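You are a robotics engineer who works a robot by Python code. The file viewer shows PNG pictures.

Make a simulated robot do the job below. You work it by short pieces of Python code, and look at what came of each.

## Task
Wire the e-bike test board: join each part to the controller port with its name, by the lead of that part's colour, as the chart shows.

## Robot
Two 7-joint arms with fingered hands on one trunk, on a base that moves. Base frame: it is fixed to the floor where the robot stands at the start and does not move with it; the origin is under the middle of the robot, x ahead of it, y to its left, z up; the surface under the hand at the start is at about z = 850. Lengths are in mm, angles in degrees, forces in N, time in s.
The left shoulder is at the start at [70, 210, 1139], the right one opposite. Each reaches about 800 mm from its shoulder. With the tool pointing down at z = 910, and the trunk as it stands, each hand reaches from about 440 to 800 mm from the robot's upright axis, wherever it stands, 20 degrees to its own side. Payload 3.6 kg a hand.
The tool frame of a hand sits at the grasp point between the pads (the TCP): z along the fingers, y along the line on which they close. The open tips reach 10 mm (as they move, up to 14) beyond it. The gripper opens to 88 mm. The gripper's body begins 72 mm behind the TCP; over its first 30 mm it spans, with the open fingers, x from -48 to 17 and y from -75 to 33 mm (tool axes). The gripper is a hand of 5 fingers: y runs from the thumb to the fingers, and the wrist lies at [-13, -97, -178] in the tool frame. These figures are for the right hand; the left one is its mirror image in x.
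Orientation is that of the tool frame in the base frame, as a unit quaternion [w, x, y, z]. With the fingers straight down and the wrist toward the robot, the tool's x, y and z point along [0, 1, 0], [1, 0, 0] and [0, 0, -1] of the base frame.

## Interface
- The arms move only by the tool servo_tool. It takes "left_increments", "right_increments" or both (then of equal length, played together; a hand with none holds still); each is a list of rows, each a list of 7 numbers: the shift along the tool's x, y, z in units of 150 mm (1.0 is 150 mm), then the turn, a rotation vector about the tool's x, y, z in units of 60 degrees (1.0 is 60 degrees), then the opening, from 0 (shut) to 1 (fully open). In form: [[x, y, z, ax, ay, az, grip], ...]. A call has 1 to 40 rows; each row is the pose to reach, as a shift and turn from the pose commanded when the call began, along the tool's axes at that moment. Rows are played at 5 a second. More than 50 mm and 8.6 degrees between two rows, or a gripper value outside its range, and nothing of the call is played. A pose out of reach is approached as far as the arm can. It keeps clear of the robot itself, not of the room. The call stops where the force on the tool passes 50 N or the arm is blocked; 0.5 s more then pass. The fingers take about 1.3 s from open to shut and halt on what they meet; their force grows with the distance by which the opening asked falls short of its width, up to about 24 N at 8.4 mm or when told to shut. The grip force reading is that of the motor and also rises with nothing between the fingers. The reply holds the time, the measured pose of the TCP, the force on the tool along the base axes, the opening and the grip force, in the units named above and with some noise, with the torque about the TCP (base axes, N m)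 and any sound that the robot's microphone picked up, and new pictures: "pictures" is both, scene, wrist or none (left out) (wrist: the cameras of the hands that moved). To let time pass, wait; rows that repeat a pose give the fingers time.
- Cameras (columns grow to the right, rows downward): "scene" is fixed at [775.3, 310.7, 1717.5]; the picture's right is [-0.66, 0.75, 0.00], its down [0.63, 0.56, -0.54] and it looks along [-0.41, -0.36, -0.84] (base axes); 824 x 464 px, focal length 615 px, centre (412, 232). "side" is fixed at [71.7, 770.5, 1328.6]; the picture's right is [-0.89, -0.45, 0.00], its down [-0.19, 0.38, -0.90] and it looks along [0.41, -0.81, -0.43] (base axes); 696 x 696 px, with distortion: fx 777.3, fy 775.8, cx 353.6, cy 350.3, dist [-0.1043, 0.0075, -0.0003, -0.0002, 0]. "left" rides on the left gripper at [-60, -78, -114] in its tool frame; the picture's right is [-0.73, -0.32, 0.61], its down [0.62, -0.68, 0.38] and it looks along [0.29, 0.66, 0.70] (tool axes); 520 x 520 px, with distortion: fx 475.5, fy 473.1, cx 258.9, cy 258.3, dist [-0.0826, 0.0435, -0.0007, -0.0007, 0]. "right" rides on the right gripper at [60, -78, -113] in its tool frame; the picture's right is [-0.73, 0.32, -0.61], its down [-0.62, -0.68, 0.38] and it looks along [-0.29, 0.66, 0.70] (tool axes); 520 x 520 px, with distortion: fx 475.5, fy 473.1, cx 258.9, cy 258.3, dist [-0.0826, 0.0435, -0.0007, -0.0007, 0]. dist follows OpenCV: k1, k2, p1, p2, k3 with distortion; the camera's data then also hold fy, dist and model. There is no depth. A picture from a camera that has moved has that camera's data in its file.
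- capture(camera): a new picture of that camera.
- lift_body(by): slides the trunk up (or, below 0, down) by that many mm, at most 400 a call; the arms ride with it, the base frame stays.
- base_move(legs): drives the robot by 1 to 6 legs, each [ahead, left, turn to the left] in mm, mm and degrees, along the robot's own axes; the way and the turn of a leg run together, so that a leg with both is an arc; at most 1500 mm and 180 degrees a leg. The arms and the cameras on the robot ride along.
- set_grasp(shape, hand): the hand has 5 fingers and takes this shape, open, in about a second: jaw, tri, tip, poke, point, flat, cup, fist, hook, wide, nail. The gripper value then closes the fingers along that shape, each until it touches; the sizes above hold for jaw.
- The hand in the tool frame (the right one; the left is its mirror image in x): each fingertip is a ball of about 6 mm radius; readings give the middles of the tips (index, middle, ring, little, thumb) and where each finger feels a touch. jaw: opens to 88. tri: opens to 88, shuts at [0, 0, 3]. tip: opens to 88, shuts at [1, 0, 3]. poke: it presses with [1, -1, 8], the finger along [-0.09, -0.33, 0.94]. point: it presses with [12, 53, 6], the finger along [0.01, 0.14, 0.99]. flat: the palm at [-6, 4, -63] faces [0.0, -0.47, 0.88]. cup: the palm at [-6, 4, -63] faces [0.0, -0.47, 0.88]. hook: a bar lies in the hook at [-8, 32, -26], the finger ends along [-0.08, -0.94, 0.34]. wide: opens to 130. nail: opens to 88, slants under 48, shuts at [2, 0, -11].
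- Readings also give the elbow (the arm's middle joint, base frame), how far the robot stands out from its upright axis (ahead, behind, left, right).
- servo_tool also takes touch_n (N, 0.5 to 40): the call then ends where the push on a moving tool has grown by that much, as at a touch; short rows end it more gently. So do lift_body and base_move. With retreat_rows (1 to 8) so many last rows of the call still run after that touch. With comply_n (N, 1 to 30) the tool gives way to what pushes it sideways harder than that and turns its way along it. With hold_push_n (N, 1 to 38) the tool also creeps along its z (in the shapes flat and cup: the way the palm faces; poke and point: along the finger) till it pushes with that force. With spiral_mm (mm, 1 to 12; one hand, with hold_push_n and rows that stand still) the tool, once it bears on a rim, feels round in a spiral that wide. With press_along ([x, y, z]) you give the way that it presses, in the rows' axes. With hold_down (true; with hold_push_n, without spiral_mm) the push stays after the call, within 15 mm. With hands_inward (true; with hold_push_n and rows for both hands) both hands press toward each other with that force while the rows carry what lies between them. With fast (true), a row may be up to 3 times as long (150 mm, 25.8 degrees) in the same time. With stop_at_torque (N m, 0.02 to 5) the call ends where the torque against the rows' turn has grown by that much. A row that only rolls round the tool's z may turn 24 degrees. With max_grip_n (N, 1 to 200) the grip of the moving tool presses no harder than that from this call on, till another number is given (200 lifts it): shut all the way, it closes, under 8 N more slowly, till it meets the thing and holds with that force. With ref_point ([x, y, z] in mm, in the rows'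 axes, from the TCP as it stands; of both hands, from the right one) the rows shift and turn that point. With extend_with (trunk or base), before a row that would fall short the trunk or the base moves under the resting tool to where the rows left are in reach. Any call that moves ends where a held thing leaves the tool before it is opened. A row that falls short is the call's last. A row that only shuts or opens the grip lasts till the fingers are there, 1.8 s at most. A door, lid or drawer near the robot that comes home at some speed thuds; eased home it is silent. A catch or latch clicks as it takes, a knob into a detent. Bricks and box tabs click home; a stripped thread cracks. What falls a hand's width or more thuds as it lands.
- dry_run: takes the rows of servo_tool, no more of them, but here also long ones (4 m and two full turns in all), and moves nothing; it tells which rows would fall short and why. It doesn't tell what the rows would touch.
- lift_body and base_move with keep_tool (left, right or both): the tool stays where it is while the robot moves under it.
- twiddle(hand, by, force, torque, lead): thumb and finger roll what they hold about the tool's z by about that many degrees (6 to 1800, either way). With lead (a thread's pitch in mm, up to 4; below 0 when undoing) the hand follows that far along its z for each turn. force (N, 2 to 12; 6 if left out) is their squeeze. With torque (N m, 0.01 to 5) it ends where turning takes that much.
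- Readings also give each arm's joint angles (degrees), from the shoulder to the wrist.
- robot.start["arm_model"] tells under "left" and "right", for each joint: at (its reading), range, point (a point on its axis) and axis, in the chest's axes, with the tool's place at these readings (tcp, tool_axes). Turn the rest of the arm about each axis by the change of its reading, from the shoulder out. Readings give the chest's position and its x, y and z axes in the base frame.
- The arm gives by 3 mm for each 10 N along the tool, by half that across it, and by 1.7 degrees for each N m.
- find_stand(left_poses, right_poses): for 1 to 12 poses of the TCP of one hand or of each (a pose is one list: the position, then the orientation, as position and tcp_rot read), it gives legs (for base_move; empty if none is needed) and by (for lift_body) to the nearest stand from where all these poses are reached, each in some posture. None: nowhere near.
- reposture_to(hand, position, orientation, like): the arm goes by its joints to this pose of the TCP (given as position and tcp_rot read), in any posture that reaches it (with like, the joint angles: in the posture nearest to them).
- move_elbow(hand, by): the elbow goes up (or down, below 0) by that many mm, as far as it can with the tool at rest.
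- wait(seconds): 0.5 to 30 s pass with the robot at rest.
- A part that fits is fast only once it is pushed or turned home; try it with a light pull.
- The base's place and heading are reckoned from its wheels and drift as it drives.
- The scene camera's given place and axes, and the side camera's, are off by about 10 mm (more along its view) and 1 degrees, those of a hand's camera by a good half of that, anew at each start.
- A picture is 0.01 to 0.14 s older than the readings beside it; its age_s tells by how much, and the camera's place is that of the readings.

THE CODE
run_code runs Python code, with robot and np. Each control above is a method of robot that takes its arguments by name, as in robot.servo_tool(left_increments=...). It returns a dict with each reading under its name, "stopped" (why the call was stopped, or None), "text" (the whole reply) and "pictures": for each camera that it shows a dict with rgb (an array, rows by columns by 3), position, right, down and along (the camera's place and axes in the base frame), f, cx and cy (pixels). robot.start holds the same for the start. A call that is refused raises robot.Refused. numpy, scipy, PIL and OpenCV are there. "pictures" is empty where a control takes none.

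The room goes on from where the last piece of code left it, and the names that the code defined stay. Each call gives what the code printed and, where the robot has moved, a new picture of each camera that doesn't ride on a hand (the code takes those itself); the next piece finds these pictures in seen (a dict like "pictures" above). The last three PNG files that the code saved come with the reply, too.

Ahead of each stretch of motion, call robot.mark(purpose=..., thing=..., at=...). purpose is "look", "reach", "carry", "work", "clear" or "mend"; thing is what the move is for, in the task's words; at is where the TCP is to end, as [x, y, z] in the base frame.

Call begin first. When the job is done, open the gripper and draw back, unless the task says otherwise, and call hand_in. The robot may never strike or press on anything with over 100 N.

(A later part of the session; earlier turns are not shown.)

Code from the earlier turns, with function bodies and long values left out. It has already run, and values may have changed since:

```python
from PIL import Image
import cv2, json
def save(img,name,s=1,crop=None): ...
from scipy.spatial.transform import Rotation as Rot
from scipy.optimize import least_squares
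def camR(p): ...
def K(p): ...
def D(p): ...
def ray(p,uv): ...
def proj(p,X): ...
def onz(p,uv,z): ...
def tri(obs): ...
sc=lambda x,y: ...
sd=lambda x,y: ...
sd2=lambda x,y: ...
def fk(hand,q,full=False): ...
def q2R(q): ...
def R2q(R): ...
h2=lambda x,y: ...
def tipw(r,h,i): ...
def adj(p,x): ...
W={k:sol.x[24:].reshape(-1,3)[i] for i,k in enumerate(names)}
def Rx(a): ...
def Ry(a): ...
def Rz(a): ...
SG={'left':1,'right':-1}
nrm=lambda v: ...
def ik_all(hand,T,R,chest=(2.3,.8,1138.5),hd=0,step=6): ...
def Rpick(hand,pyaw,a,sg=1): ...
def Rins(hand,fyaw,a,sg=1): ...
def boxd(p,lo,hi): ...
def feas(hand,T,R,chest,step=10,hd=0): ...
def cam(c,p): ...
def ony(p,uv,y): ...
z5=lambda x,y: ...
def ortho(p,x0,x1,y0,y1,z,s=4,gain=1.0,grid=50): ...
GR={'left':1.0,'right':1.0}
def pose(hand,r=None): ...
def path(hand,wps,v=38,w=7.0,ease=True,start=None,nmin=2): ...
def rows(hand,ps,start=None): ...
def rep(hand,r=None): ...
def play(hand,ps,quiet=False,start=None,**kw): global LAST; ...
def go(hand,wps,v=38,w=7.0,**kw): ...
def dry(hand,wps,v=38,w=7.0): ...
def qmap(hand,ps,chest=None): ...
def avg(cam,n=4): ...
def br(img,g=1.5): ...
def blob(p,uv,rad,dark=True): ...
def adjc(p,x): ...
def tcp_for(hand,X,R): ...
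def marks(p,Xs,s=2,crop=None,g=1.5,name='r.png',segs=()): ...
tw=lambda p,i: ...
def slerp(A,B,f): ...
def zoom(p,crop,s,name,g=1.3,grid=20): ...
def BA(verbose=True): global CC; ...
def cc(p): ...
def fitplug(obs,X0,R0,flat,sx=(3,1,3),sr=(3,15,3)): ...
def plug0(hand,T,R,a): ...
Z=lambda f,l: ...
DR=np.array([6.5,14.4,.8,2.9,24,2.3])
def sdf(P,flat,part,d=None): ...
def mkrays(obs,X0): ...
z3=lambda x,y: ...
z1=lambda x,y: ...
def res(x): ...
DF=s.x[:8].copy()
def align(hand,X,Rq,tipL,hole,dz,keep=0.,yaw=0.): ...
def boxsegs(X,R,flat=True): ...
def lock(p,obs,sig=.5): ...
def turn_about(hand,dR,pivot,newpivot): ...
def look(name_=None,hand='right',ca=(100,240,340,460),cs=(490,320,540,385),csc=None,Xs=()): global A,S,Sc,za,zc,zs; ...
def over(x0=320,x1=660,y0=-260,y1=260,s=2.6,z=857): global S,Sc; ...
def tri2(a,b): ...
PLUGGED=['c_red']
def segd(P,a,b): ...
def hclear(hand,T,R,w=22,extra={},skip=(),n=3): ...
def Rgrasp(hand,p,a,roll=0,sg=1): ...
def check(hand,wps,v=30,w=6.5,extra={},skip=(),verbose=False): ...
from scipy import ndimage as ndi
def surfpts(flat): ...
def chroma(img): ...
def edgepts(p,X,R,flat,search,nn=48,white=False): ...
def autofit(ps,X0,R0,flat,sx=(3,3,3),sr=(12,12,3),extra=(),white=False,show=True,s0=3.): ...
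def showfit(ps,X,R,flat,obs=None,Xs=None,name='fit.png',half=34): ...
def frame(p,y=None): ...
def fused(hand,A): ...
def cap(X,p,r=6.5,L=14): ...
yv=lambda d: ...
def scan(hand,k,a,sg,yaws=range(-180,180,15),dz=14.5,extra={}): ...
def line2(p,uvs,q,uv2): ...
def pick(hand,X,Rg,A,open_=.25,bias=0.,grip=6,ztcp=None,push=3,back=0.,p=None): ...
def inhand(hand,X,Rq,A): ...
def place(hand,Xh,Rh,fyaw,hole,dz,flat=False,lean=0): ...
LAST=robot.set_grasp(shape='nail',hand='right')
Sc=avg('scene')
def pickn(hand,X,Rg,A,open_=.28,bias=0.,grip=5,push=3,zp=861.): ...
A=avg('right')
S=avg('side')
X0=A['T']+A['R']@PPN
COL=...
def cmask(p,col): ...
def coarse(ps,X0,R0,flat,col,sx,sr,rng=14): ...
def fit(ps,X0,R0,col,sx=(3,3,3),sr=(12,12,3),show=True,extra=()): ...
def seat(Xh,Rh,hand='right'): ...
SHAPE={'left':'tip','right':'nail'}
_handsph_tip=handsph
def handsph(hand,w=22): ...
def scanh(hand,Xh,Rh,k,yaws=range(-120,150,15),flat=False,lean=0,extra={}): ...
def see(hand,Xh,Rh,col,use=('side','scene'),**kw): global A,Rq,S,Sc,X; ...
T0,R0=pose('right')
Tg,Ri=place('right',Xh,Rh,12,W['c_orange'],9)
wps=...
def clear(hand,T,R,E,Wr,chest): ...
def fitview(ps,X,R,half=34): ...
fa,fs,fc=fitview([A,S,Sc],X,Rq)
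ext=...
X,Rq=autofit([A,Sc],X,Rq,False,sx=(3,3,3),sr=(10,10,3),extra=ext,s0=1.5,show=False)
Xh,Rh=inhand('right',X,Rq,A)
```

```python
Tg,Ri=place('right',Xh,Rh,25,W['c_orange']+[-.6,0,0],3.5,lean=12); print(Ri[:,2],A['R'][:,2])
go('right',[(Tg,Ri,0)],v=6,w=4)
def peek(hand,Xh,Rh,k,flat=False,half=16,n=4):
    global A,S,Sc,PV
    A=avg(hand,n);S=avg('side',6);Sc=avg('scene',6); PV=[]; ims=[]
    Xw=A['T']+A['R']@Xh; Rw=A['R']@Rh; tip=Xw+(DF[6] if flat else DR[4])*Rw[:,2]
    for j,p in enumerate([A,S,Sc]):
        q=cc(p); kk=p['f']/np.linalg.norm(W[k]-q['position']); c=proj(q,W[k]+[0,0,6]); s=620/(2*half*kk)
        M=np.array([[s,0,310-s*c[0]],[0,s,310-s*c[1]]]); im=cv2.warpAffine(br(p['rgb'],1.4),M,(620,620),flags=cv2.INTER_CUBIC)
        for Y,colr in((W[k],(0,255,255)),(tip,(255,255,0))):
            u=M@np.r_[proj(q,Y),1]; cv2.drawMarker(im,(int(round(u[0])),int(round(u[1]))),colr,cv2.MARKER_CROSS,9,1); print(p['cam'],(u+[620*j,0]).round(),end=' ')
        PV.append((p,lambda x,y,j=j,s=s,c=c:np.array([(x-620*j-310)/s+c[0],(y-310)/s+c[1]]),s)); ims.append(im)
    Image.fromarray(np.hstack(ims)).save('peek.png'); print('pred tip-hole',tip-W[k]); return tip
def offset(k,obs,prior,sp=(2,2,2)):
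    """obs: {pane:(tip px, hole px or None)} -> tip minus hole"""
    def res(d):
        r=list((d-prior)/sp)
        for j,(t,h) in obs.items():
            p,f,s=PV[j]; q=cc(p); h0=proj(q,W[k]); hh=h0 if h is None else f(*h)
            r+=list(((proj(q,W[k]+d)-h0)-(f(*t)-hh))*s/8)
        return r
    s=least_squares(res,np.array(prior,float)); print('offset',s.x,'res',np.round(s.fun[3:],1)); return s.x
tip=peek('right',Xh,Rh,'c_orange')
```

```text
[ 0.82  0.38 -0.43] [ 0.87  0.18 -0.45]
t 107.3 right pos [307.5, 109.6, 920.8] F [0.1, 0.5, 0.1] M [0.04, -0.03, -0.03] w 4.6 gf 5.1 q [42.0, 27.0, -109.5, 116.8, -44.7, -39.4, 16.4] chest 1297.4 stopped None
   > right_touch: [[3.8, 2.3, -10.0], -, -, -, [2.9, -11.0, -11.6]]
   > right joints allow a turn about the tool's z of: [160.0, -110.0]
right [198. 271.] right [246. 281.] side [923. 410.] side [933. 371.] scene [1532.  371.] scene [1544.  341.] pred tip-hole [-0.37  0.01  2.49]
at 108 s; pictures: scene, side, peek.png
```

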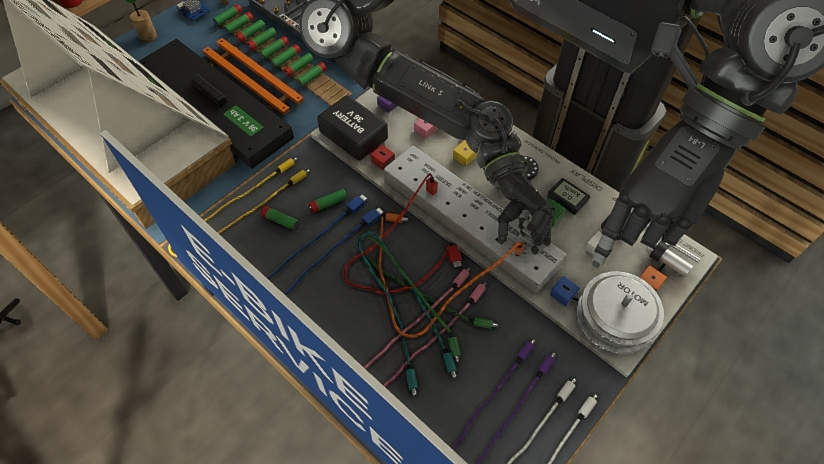

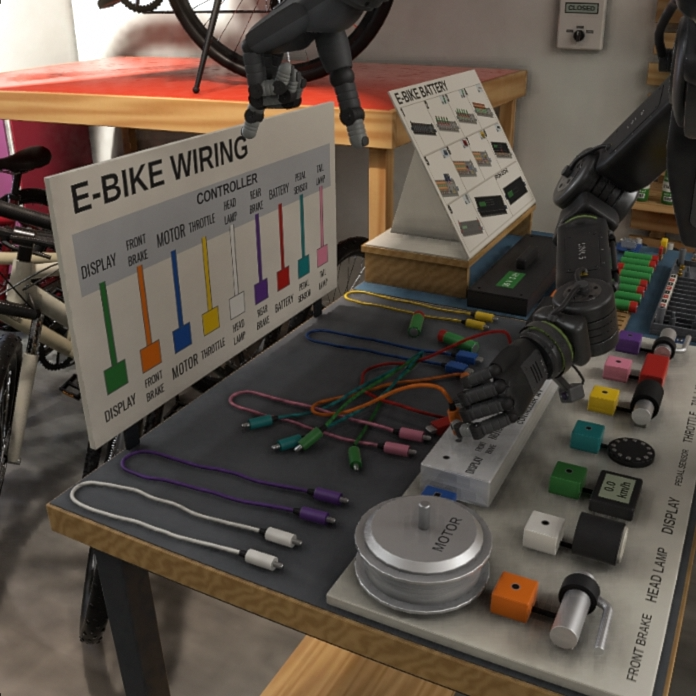

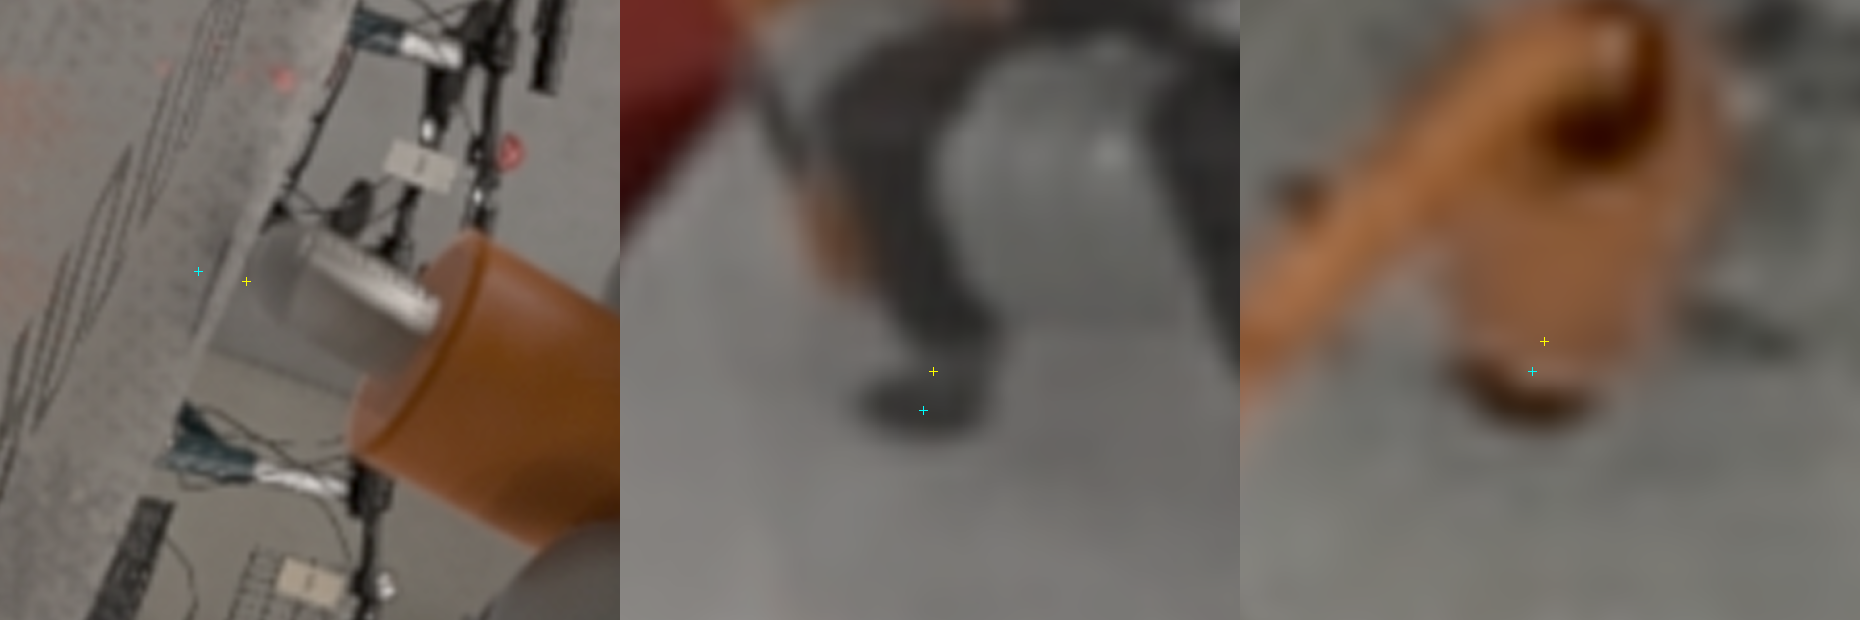

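```python
robot.mark(purpose='work',thing='orange lead, first plug into the FRONT BRAKE port',at=list(W['c_orange']+[8,4,10]))
T0,R0=pose('right'); d=np.array([1.5,-.4,0])
play('right',[(T0+d,R0,0)]+[(T0+d-[0,0,z],R0,0) for z in (1,2,3,4,5,6,7,8)],touch_n=2)
Xh,Rh=see('right',Xh,Rh,'orange',use=('scene',))
tip=peek('right',Xh,Rh,'c_orange')
```

```text
t 109.9 right pos [308.5, 107.9, 918.0] F [-0.4, 0.6, -0.5] M [-0.02, -0.03, 0.01] w 4.4 gf 4.8 q [42.7, 26.7, -110.3, 116.2, -45.5, -39.6, 17.8] chest 1297.1 stopped stopped in row 7 (right hand): the force on the tool changed by as much as was asked; the commanded pose now lies on the row's line, as far along as the tool got
   > right_touch: [[3.9, 2.5, -9.7], -, -, -, [2.9, -10.6, -11.6]]
   > right joints allow a turn about the tool's z of: [170.0, -110.0]
   > stopped in row 7 (right hand): the force on the tool changed by as much as was asked; the commanded pose now lies on the row's line, as far along as the tool got
autofit [-0.17  0.15 -0.34  1.23  1.95 -0.  ] n [3, 18] medres 0.73 X [302.98  98.34 914.42] axis [ 0.37 -0.29 -0.88] tip [311.88  91.39 893.24]
a 34.7 tips along pin [-7.85 -1.27] plug axis beyond tips [-2.95  4.88]
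right [199. 271.] right [ 10. 609.] side [923. 410.] side [662. 301.] scene [1532.  371.] scene [1170.  517.] pred tip-hole [17.54 -9.07 -3.3 ]
at 110 s; pictures: scene, side, fit.png, peek.png
```

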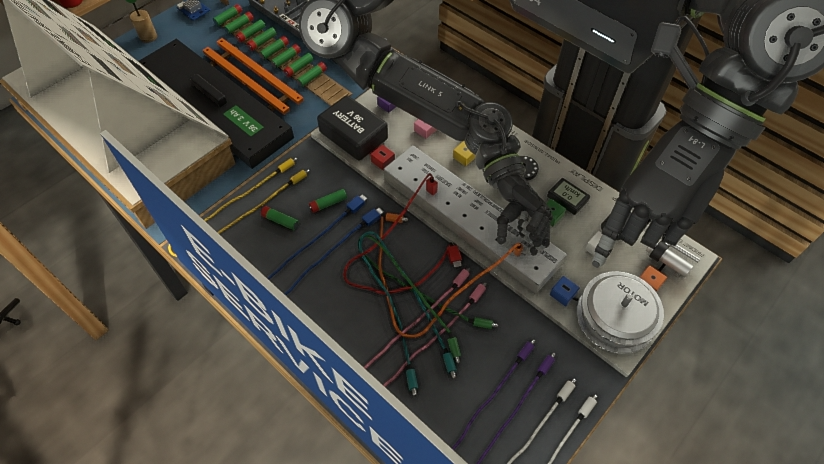

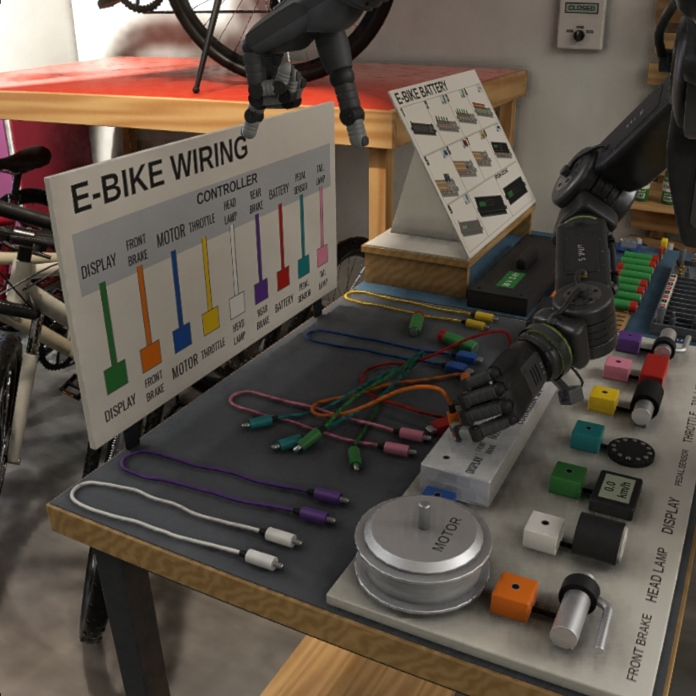

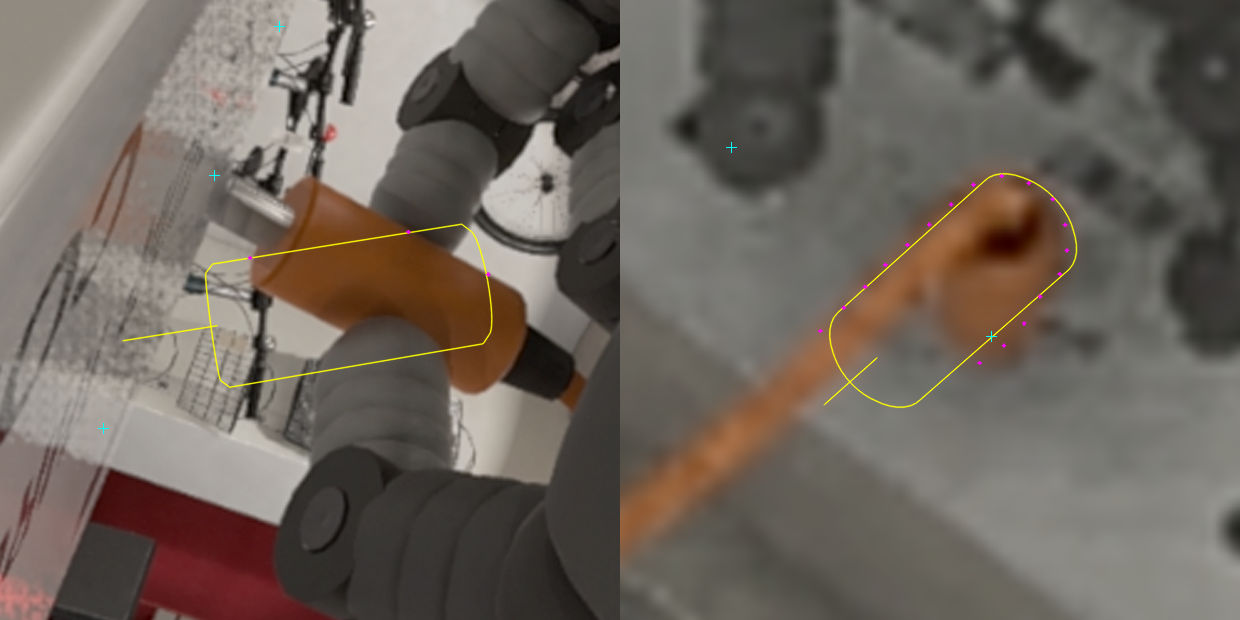

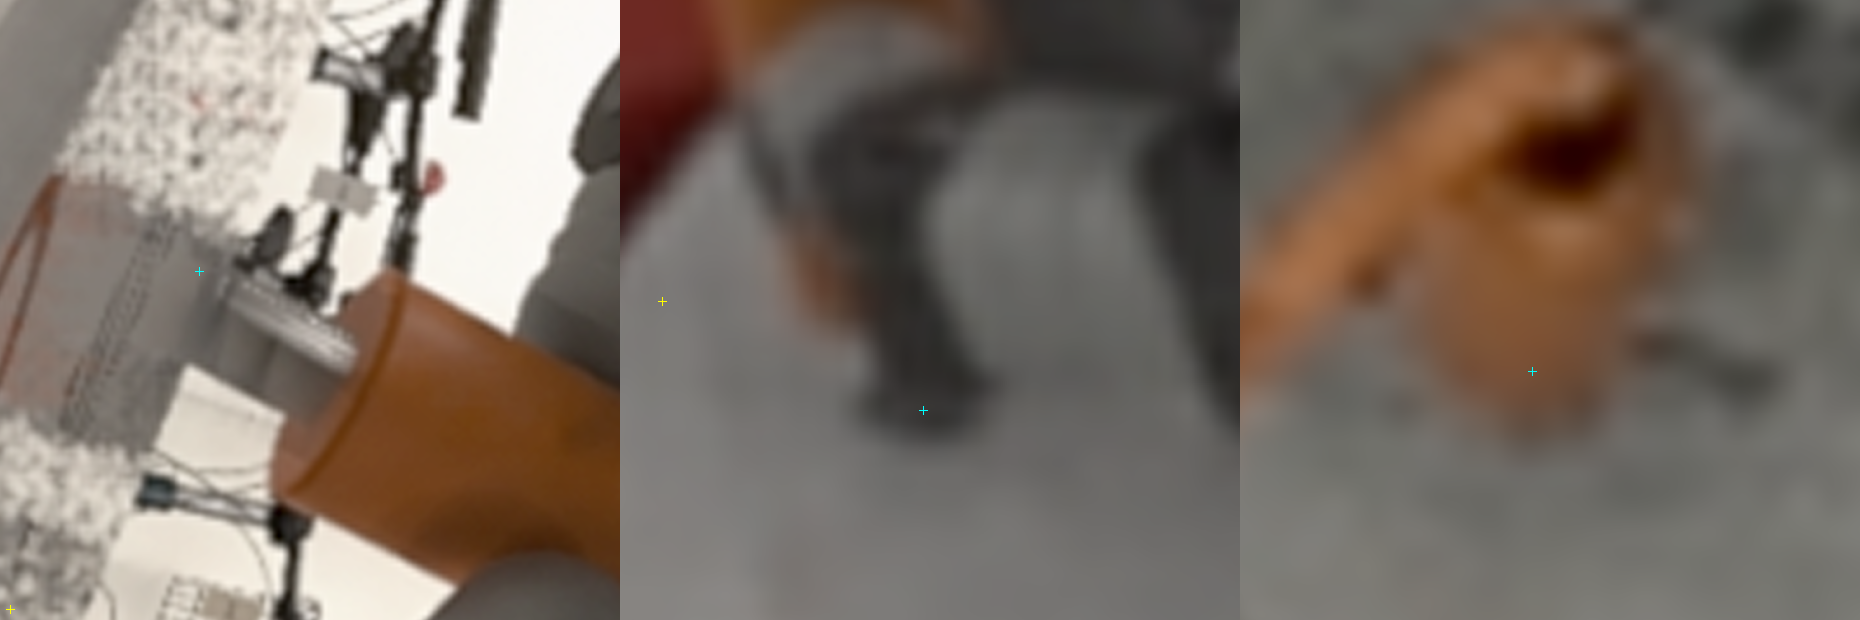

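```python
print(pose('right'))
print(GR,SHAPE,SG,PLUGGED)
print(W)
```

```text
(array([308.5, 107.9, 918. ]), array([[-0.42, -0.38,  0.82],
       [-0.09,  0.92,  0.38],
       [-0.9 ,  0.09, -0.43]]))
{'left': 1.0, 'right': 0} {'left': 'tip', 'right': 'nail'} {'left': 1, 'right': -1} ['c_red']
{'c_pink': array([ 294.5 , -152.57,  896.53]), 'c_teal': array([ 294.35, -116.27,  896.54]), 'c_red': array([294.58, -80.43, 896.55]), 'c_purple': array([294.41, -44.21, 896.56]), 'c_white': array([294.42,  -7.94, 896.52]), 'c_yellow': array([294.45,  28.17, 896.5 ]), 'c_blue': array([294.4 ,  64.23, 896.52]), 'c_orange': array([294.34, 100.47, 896.54]), 'c_green': array([294.38, 136.48, 896.54]), 'p_purple': array([ 177.06, -293.76,  885.14]), 'p_pink': array([ 177.25, -198.62,  885.14]), 'p_yellow': array([ 177.08, -103.09,  885.14]), 'p_teal': array([177.13,  -7.97, 885.14]), 'p_green': array([177.19,  87.33, 885.14]), 'p_white': array([177.09, 182.5 , 885.13]), 'p_red': array([ 284.06, -204.38,  885.14]), 'p_blue': array([284.2 , 187.83, 885.16]), 'blue1': array([ 381.61, -176.79,  856.23]), 'blue2': array([ 381.27, -138.88,  857.13]), 'or1': array([ 402.89, -100.23,  856.66]), 'or2': array([403.97, -65.28, 856.96]), 'red1': array([384.67, -26.11, 856.71]), 'red2': array([382.02,   9.76, 857.12]), 'pink1': array([378.42,  46.44, 856.8 ]), 'pink2': array([378.07,  84.85, 856.41]), 'gr1': array([423.2 , 127.81, 856.76]), 'gr2': array([453.04, 132.2 , 856.37]), 'pu1': array([397.61, 201.56, 856.63]), 'pu2': array([394.26, 237.25, 856.34]), 'wh1': array([406.91, 281.27, 856.43]), 'wh2': array([405.74, 317.27, 856.38]), 'te1': array([546.24, 166.37, 856.32]), 'te2': array([581.61, 154.99, 856.48]), 'ch0': array([650.71, 242.05, 962.01]), 'ch1': array([650.36, 208.46, 962.15]), 'ch2':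 array([650.65, 208.82, 933.04]), 'ch3': array([651.16, 241.39, 931.95]), 'ch4': array([651.04, 183.47, 961.74]), 'ch5': array([649.79, 150.52, 962.89]), 'ch6': array([650.93, 150.01, 932.86]), 'ch7': array([651.01, 183.09, 932.65]), 'ch8': array([650.19, 125.49, 962.86]), 'ch9': array([650.32,  91.73, 961.67]), 'ch10': array([650.34,  92.11, 932.54]), 'ch11': array([649.98, 124.99, 932.96]), 'chy0': array([649.6 ,  68.63, 962.54]), 'chy1': array([649.22,  35.13, 962.8 ]), 'chy2': array([649.01,  34.86, 933.52]), 'chy3': array([648.77,  68.29, 933.41]), 'ye1': array([ 405.49, -323.84,  857.87]), 'ye2': array([ 408.85, -287.78,  857.87]), 'p_orange': array([176.71, 277.95, 885.15])}
at 110 s; pictures: none, as the robot has not moved
```

```python
A=avg('right',4);S=avg('side',6);Sc=avg('scene',6)
save(br(A['rgb']),'a.png',1.6); save(br(S['rgb']),'b.png',1.3); save(br(Sc['rgb']),'c.png',1.4)
```

```text
at 110 s; pictures: a.png, b.png, c.png
```

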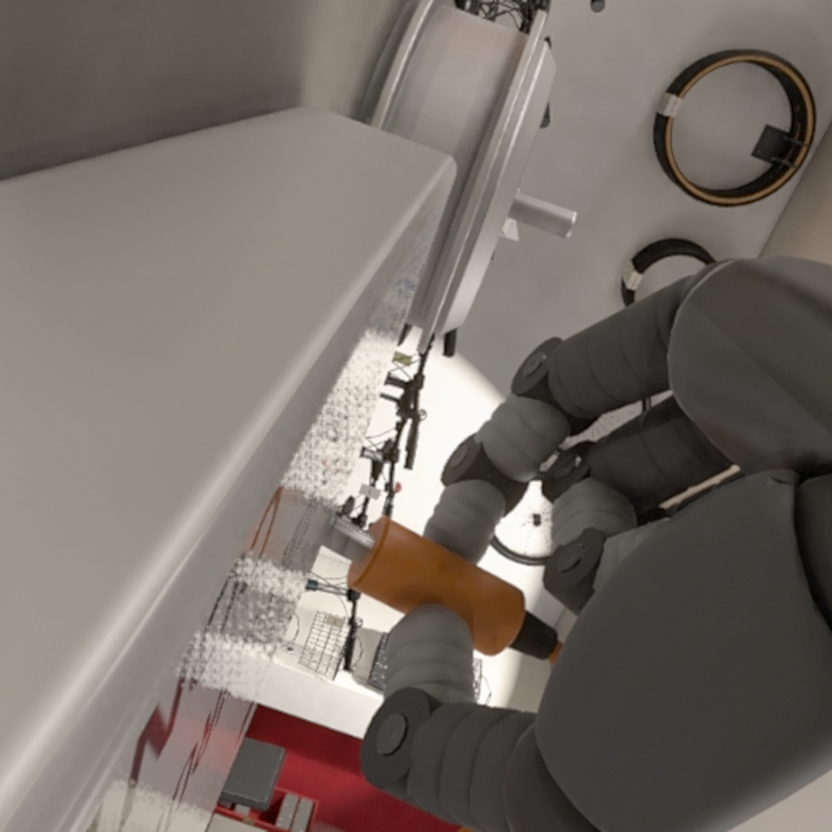

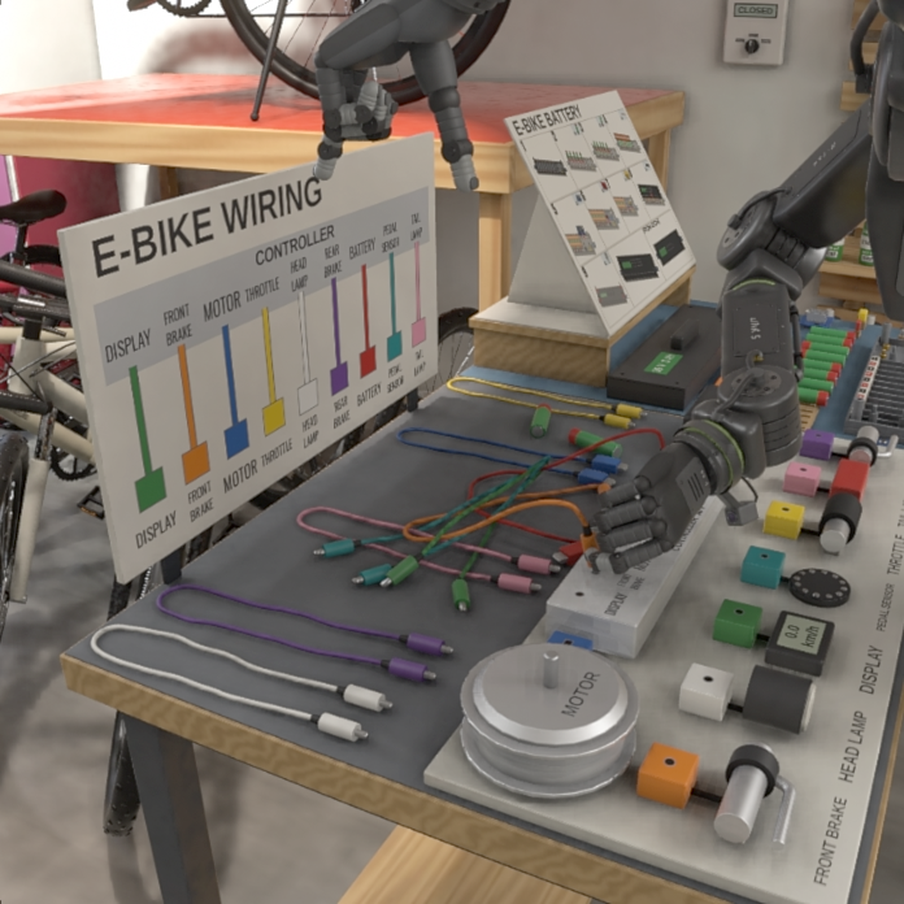

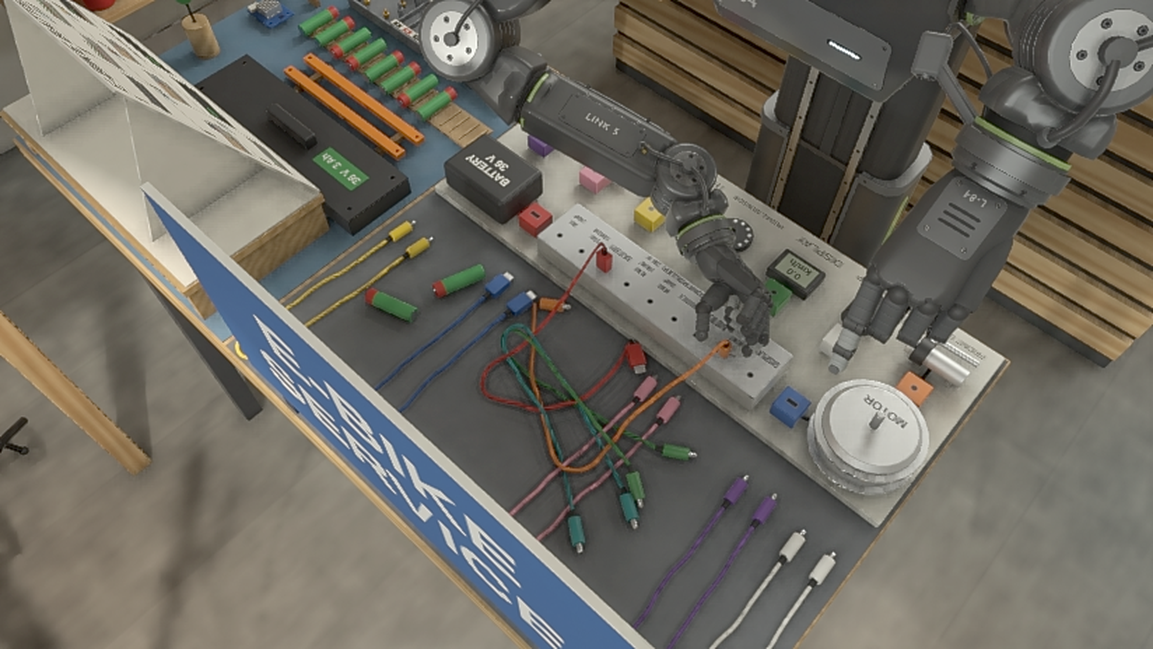

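```python
Xh=np.array([3.3,-3.1,-11.2]); Rh=frame([0.97,-0.06,0.23],np.array([0,1.,0]))
X0=A['T']+A['R']@Xh; R0=A['R']@Rh
X,Rq=autofit([A,S],X0,R0,False,sx=(2,2,2),sr=(8,8,3),s0=2)
Xh,Rh=inhand('right',X,Rq,A); print(Xh,Rh[:,2]); print(X+DR[4]*Rq[:,2]-W['c_orange']); seat(Xh,Rh)
print(LAST['text'])
```

```text
autofit [-1.02 -1.03  1.79 -0.78  1.79  0.  ] n [35, 12] medres 0.49 X [300.07  99.81 917.53] axis [-0.23 -0.06 -0.97] tip [294.46  98.46 894.24]
[ 4.75 -4.24 -9.81] [ 0.98 -0.05  0.2 ]
[ 0.12 -2.01 -2.3 ]
a 11.5 tips along pin [ 0.23 -1.91] plug axis beyond tips [-1.09  1.23]
time: 109.9
left_position: [391.1, 242.3, 1232.4]
left_tcp_rot: [0.0, 0.706, 0.708, -0.002]
left_force: [-1.1, -0.2, -0.1]
left_moment: [-0.01, -0.03, -0.02]
left_gripper_width: 87.9
left_grasp_force: 0.0
left_shape: tip
left_fingertips: [[0.5, 48.6, 2.0], [7.7, -3.1, -40.2], [21.1, -5.6, -46.1], [30.6, -6.0, -51.3], [0.1, -49.9, 0.7]]
left_joint angles: [-0.1, 121.8, 18.4, 141.3, 88.9, -56.5, 67.0]
left_elbow: [100.2, 469.6, 1466.7]
right_position: [308.5, 107.9, 918.0]
right_tcp_rot: [0.517, -0.143, 0.832, 0.141]
right_force: [-0.4, 0.6, -0.5]
right_moment: [-0.02, -0.03, 0.01]
right_gripper_width: 4.4
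right_grasp_force: 4.8
right_shape: nail
right_fingertips: [[5.2, 5.1, -8.7], [-8.0, -1.6, -48.3], [-20.9, -4.0, -54.4], [-31.0, -5.3, -57.8], [2.6, -15.2, -11.4]]
right_touch: [[3.9, 2.5, -9.7], -, -, -, [2.9, -10.6, -11.6]]
right_joint angles: [42.7, 26.7, -110.3, 116.2, -45.5, -39.6, 17.8]
right_elbow: [257.8, -324.1, 1079.9]
right joints allow a turn about the tool's z of: [170.0, -110.0]
trunk travel left (down, up): [-833.0, 107.0]
robot x, y, heading: [-2.1, 2.5, 0.0]
stands out: [448.0, 267.0, 544.0, 390.0]
chest position: [2.7, 2.1, 1297.1]
chest axes: [[1.0, 0.0, -0.0017], [0.0, 1.0, -0.0009], [0.0017, 0.0009, 1.0]]
stopped in row 7 (right hand): the force on the tool changed by as much as was asked; the commanded pose now lies on the row's line, as far along as the tool got
at 110 s; pictures: fit.png
```

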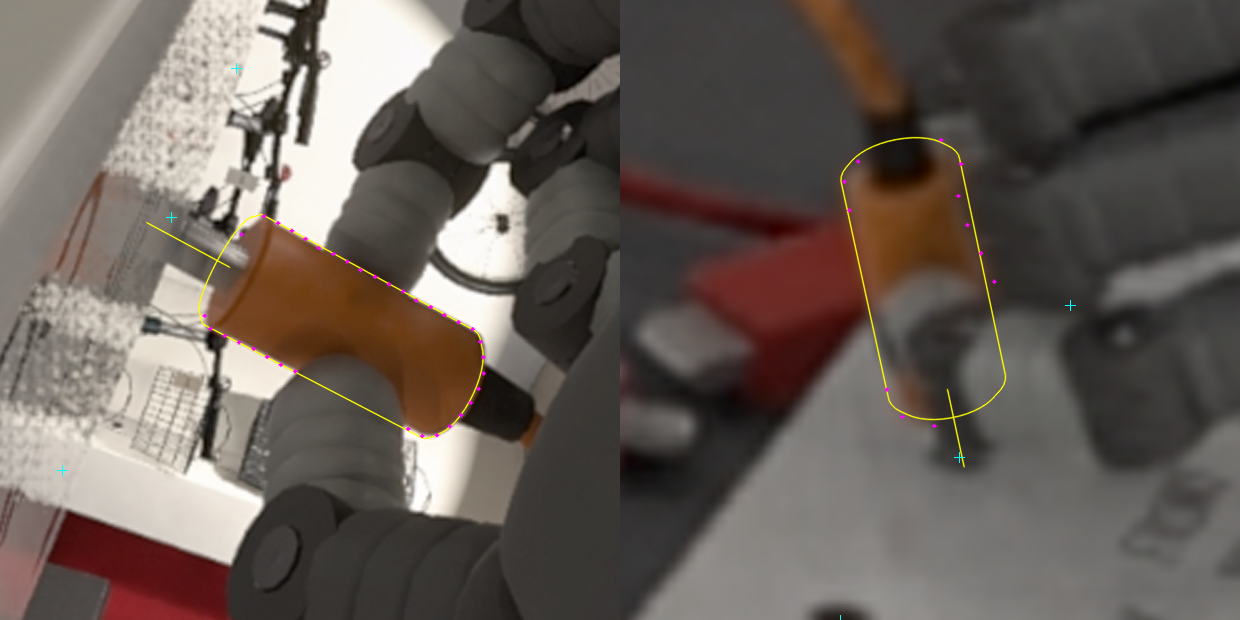

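```python
hand='right'; k='c_orange'
T,R=pose(hand); tips=np.array(LAST['right_fingertips'])[[0,4]]; pc=tips.mean(0); print(pc,T+R@pc)
yl=R[:,1].copy(); yl[2]=0; yl=nrm(yl)
ax=np.cross(R[:,1],yl); dR=Rot.from_rotvec(nrm(ax)*np.arcsin(np.linalg.norm(ax))*0.9).as_matrix()
R1=dR@R
Xc=np.array([300.1,100.4,917.5]); Xh_=R.T@(Xc-T)
for dz in (20.5,14.4):
    T1=W[k]+[0,0,dz]-R1@Xh_
    print(T1,hclear(hand,T1,R1,14,{},(k,),4),feas(hand,T1,R1,LAST['chest position'],12)[0])
print(hclear(hand,T,R,14,{},(k,),4))
```

```text
[  3.9   -5.05 -10.05] [300.54  99.05 918.33]
[302.73 107.99 917.25] [(17.0, 'ctl'), (19.6, 'p_teal'), (40.2, 'board'), (41.4, 'p_yellow')] 26.543132895561826
[302.73 107.99 911.15] [(10.9, 'ctl'), (14.5, 'p_teal'), (34.1, 'board'), (38.6, 'p_yellow')] 27.737750320878092
[(14.6, 'ctl'), (17.4, 'p_teal'), (33.6, 'board'), (39.8, 'p_yellow')]
at 110 s; pictures: none, as the robot has not moved
```

```python
robot.mark(purpose='work',thing='orange plug into controller port FRONT BRAKE',at=[302.7,108,911])
Ta=W[k]+[0,0,20.5]-R1@Xh_
ps=[((T+Ta)/2,slerp(R,R1,.5),0),(Ta,R1,0)]
play(hand,ps,quiet=False)
T0,R0=pose(hand)
r=play(hand,[(T0,R0,0)]*8,hold_push_n=10,press_along=list(R0.T@[0,0,-1]))
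A=avg('right',3);S=avg('side',6)
X,Rq=autofit([A,S],A['T']+A['R']@Xh_,frame([0,0,-1.],np.array([0,1.,0])),False,sx=(2,2,3),sr=(8,8,3),s0=2.5); print(X-W[k])
```

```text
t 111.3 right pos [301.6, 107.7, 916.5] F [0.7, 0.9, 2.8] M [-0.01, -0.02, 0.0] w 4.4 gf 4.9 q [44.4, 25.2, -112.7, 117.8, -40.1, -44.2, 11.3] chest 1297.2 stopped None
   > right_touch: [[4.5, 1.7, -9.3], -, -, -, [3.2, -11.1, -9.6]]
   > right joints allow a turn about the tool's z of: [160.0, -100.0]
t 113.1 right pos [301.0, 108.6, 913.3] F [-0.2, 1.5, 6.8] M [-0.03, 0.08, 0.02] w 4.8 gf 5.2 q [43.9, 25.1, -112.5, 117.0, -40.7, -43.7, 11.6] chest 1297.2 stopped None
   > left_mean force: [0.07, -0.11, -0.02]
   > right_mean force: [0.59, 1.09, 5.03]
   > right_touch: [[3.2, 2.4, -8.8], -, -, -, [2.9, -9.4, -10.4]]
   > right joints allow a turn about the tool's z of: [160.0, -100.0]
autofit [-1.36 -1.72 -0.71  1.37 -2.66  0.  ] n [23, 16] medres 0.53 X [293.96  99.37 913.85] axis [ 0.05 -0.02 -1.  ] tip [295.07  98.8  889.88]
[-0.38 -1.1  17.31]
at 113 s; pictures: scene, side, fit.png
```

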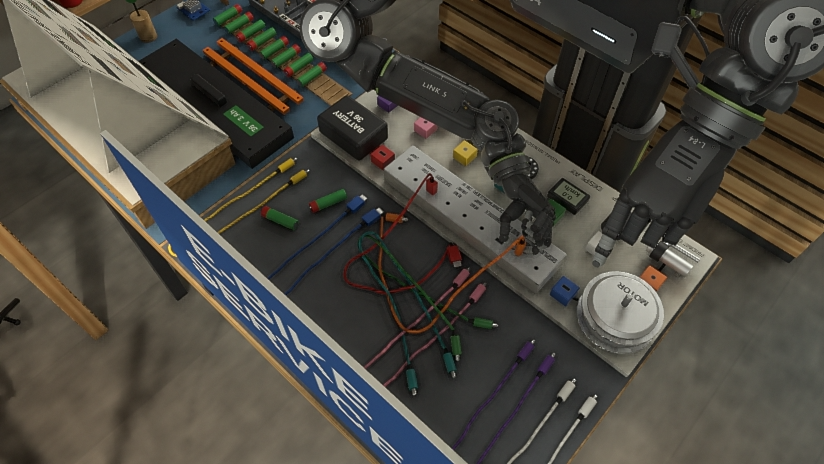

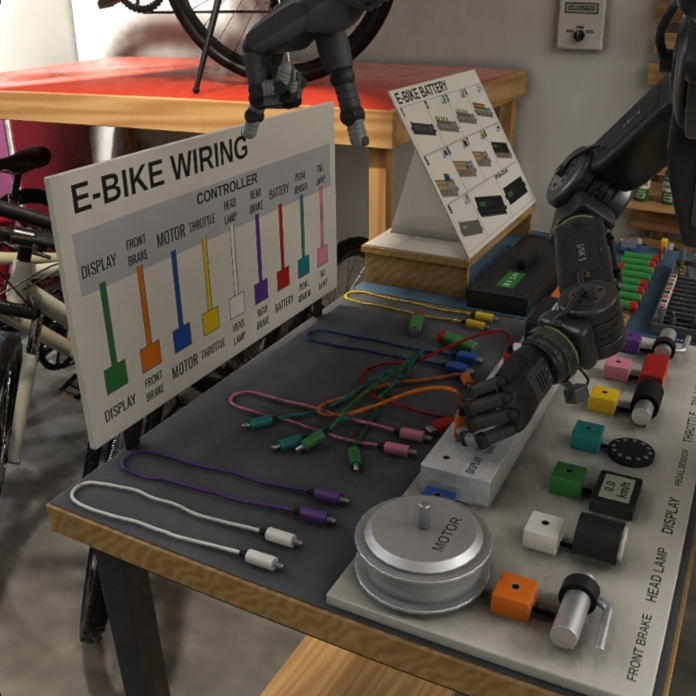

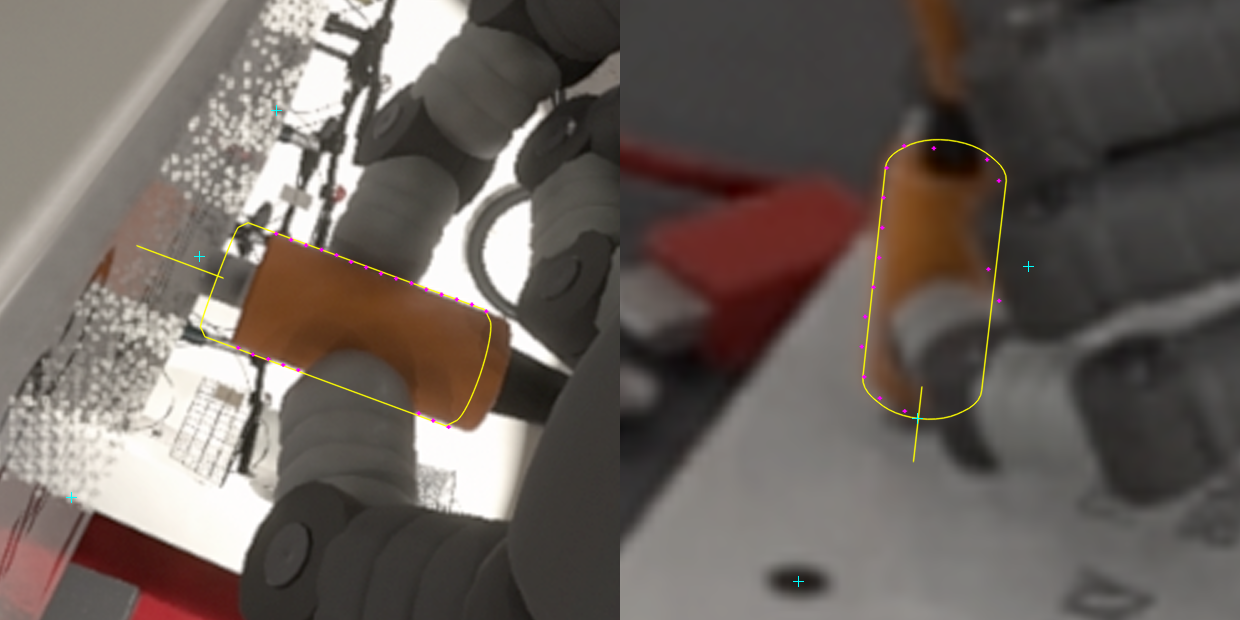

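```python
T0,R0=pose(hand)
T1=T0+[1.0,0.2,0]
r=play(hand,[(T1,R0,0)]*10,hold_push_n=13,press_along=list(R0.T@[0,0,-1]),max_grip_n=12)
A=avg('right',3);S=avg('side',6)
X,Rq=autofit([A,S],W[k]+[0,0,16],frame([0,0,-1.],np.array([0,1.,0])),False,sx=(2,2,3),sr=(8,8,3),s0=3.5); print(X-W[k])
```

```text
t 115.7 right pos [302.3, 108.7, 909.8] F [0.2, 1.5, 11.7] M [-0.07, 0.07, 0.02] w 4.9 gf 11.7 q [43.5, 25.0, -112.3, 116.2, -41.2, -43.1, 12.0] chest 1297.9 stopped None
   > left_mean force: [-0.15, 0.08, -0.04]
   > right_mean force: [-0.17, 1.43, 10.42]
   > right_touch: [[3.0, 2.2, -8.8], -, -, -, [1.1, -10.1, -10.8]]
   > right joints allow a turn about the tool's z of: [160.0, -110.0]
autofit [-0.2   1.   -2.53  1.94 -3.31  0.  ] n [41, 13] medres 0.57 X [294.53 101.46 915.07] axis [ 0.06 -0.03 -1.  ] tip [295.92 100.65 891.12]
[ 0.2   1.   18.53]
at 116 s; pictures: scene, side, fit.png
```

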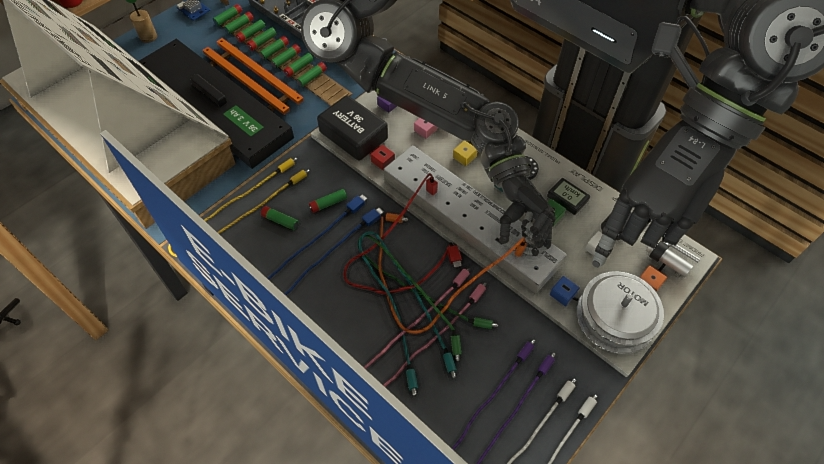

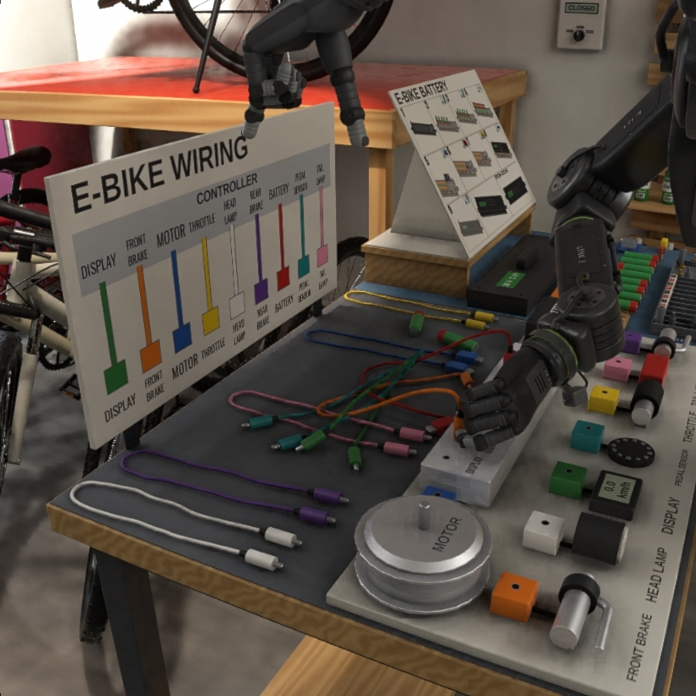

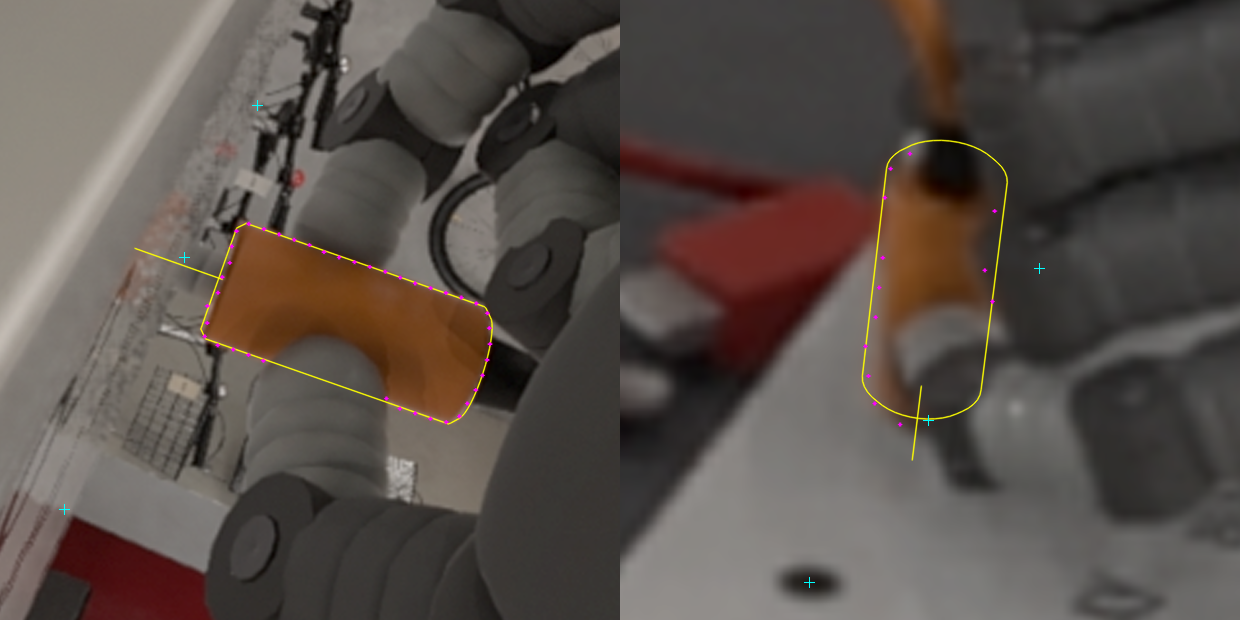

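```python
T0,R0=pose(hand)
T1=T0+[1.0,-0.5,0]
r=play(hand,[(T1,R0,0)]*7,hold_push_n=17,press_along=list(R0.T@[0,0,-1]),max_grip_n=14)
A=avg('right',3);S=avg('side',6)
X,Rq=autofit([A,S],W[k]+[0,0,16],frame([0,0,-1.],np.array([0,1.,0])),False,sx=(2,2,3),sr=(8,8,3),s0=3.5); print(X-W[k])
```

```text
t 117.5 right pos [303.1, 108.7, 906.1] F [0.8, -0.6, 15.1] M [-0.13, 0.1, 0.0] w 5.6 gf 14.3 q [43.0, 25.1, -112.1, 115.3, -42.0, -42.4, 12.6] chest 1298.0 stopped None
   > left_mean force: [0.01, 0.05, 0.12]
   > right_mean force: [0.44, 0.06, 11.91]
   > right_touch: [[2.1, 1.6, -9.6], -, -, -, [2.9, -9.7, -10.9]]
   > right joints allow a turn about the tool's z of: [160.0, -110.0]
   > heard: snap
autofit [-0.29  0.28 -0.55 -1.64 -1.49 -0.  ] n [29, 10] medres 0.4 X [294.63 100.74 913.09] axis [ 0.03  0.03 -1.  ] tip [295.25 101.43 889.11]
[ 0.29  0.28 16.55]
at 117 s; pictures: scene, side, fit.png
```

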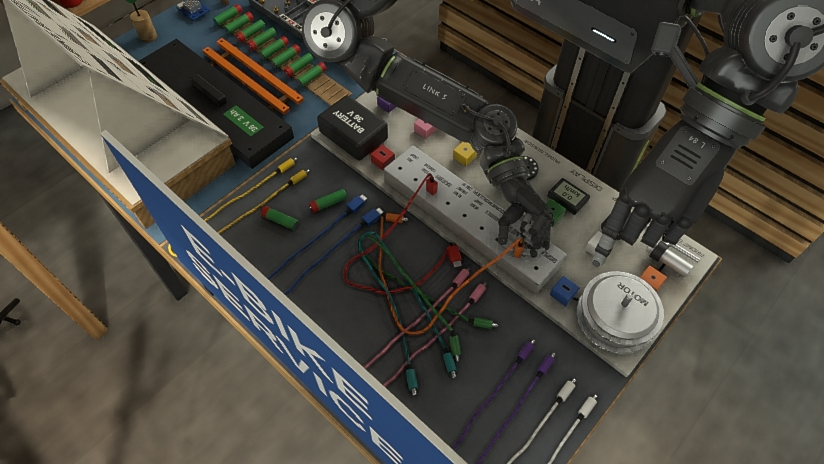

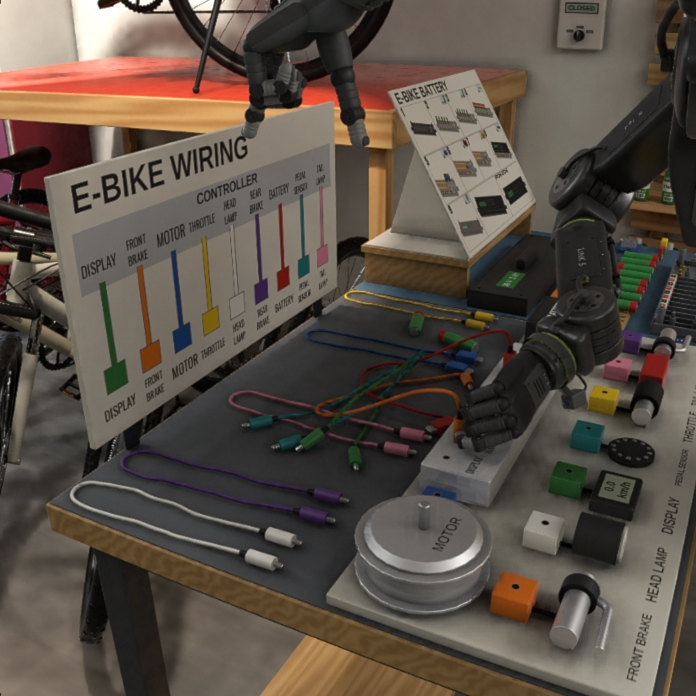

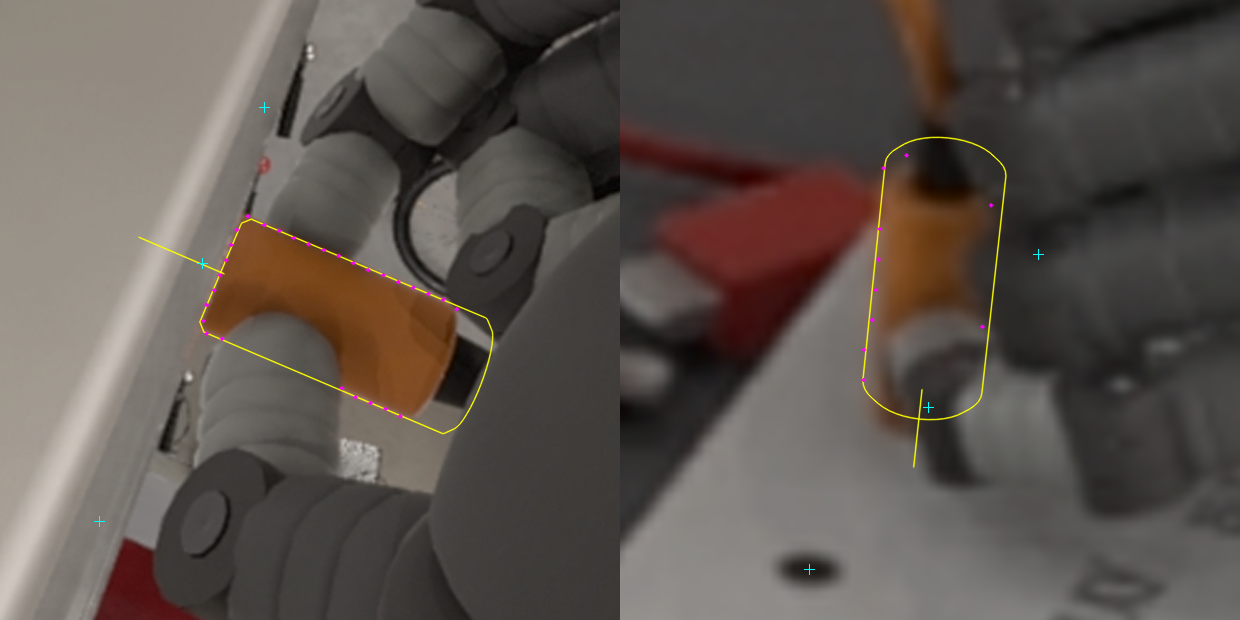

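```python
PLUGGED.append('c_orange')
over(320,660,-260,260,2.6)
save(ortho(cc(Sc),325,425,-200,-50,857,7,1.6,25),'z.png')
```

```text
at 117 s; pictures: s.png, sd.png, z.png
```

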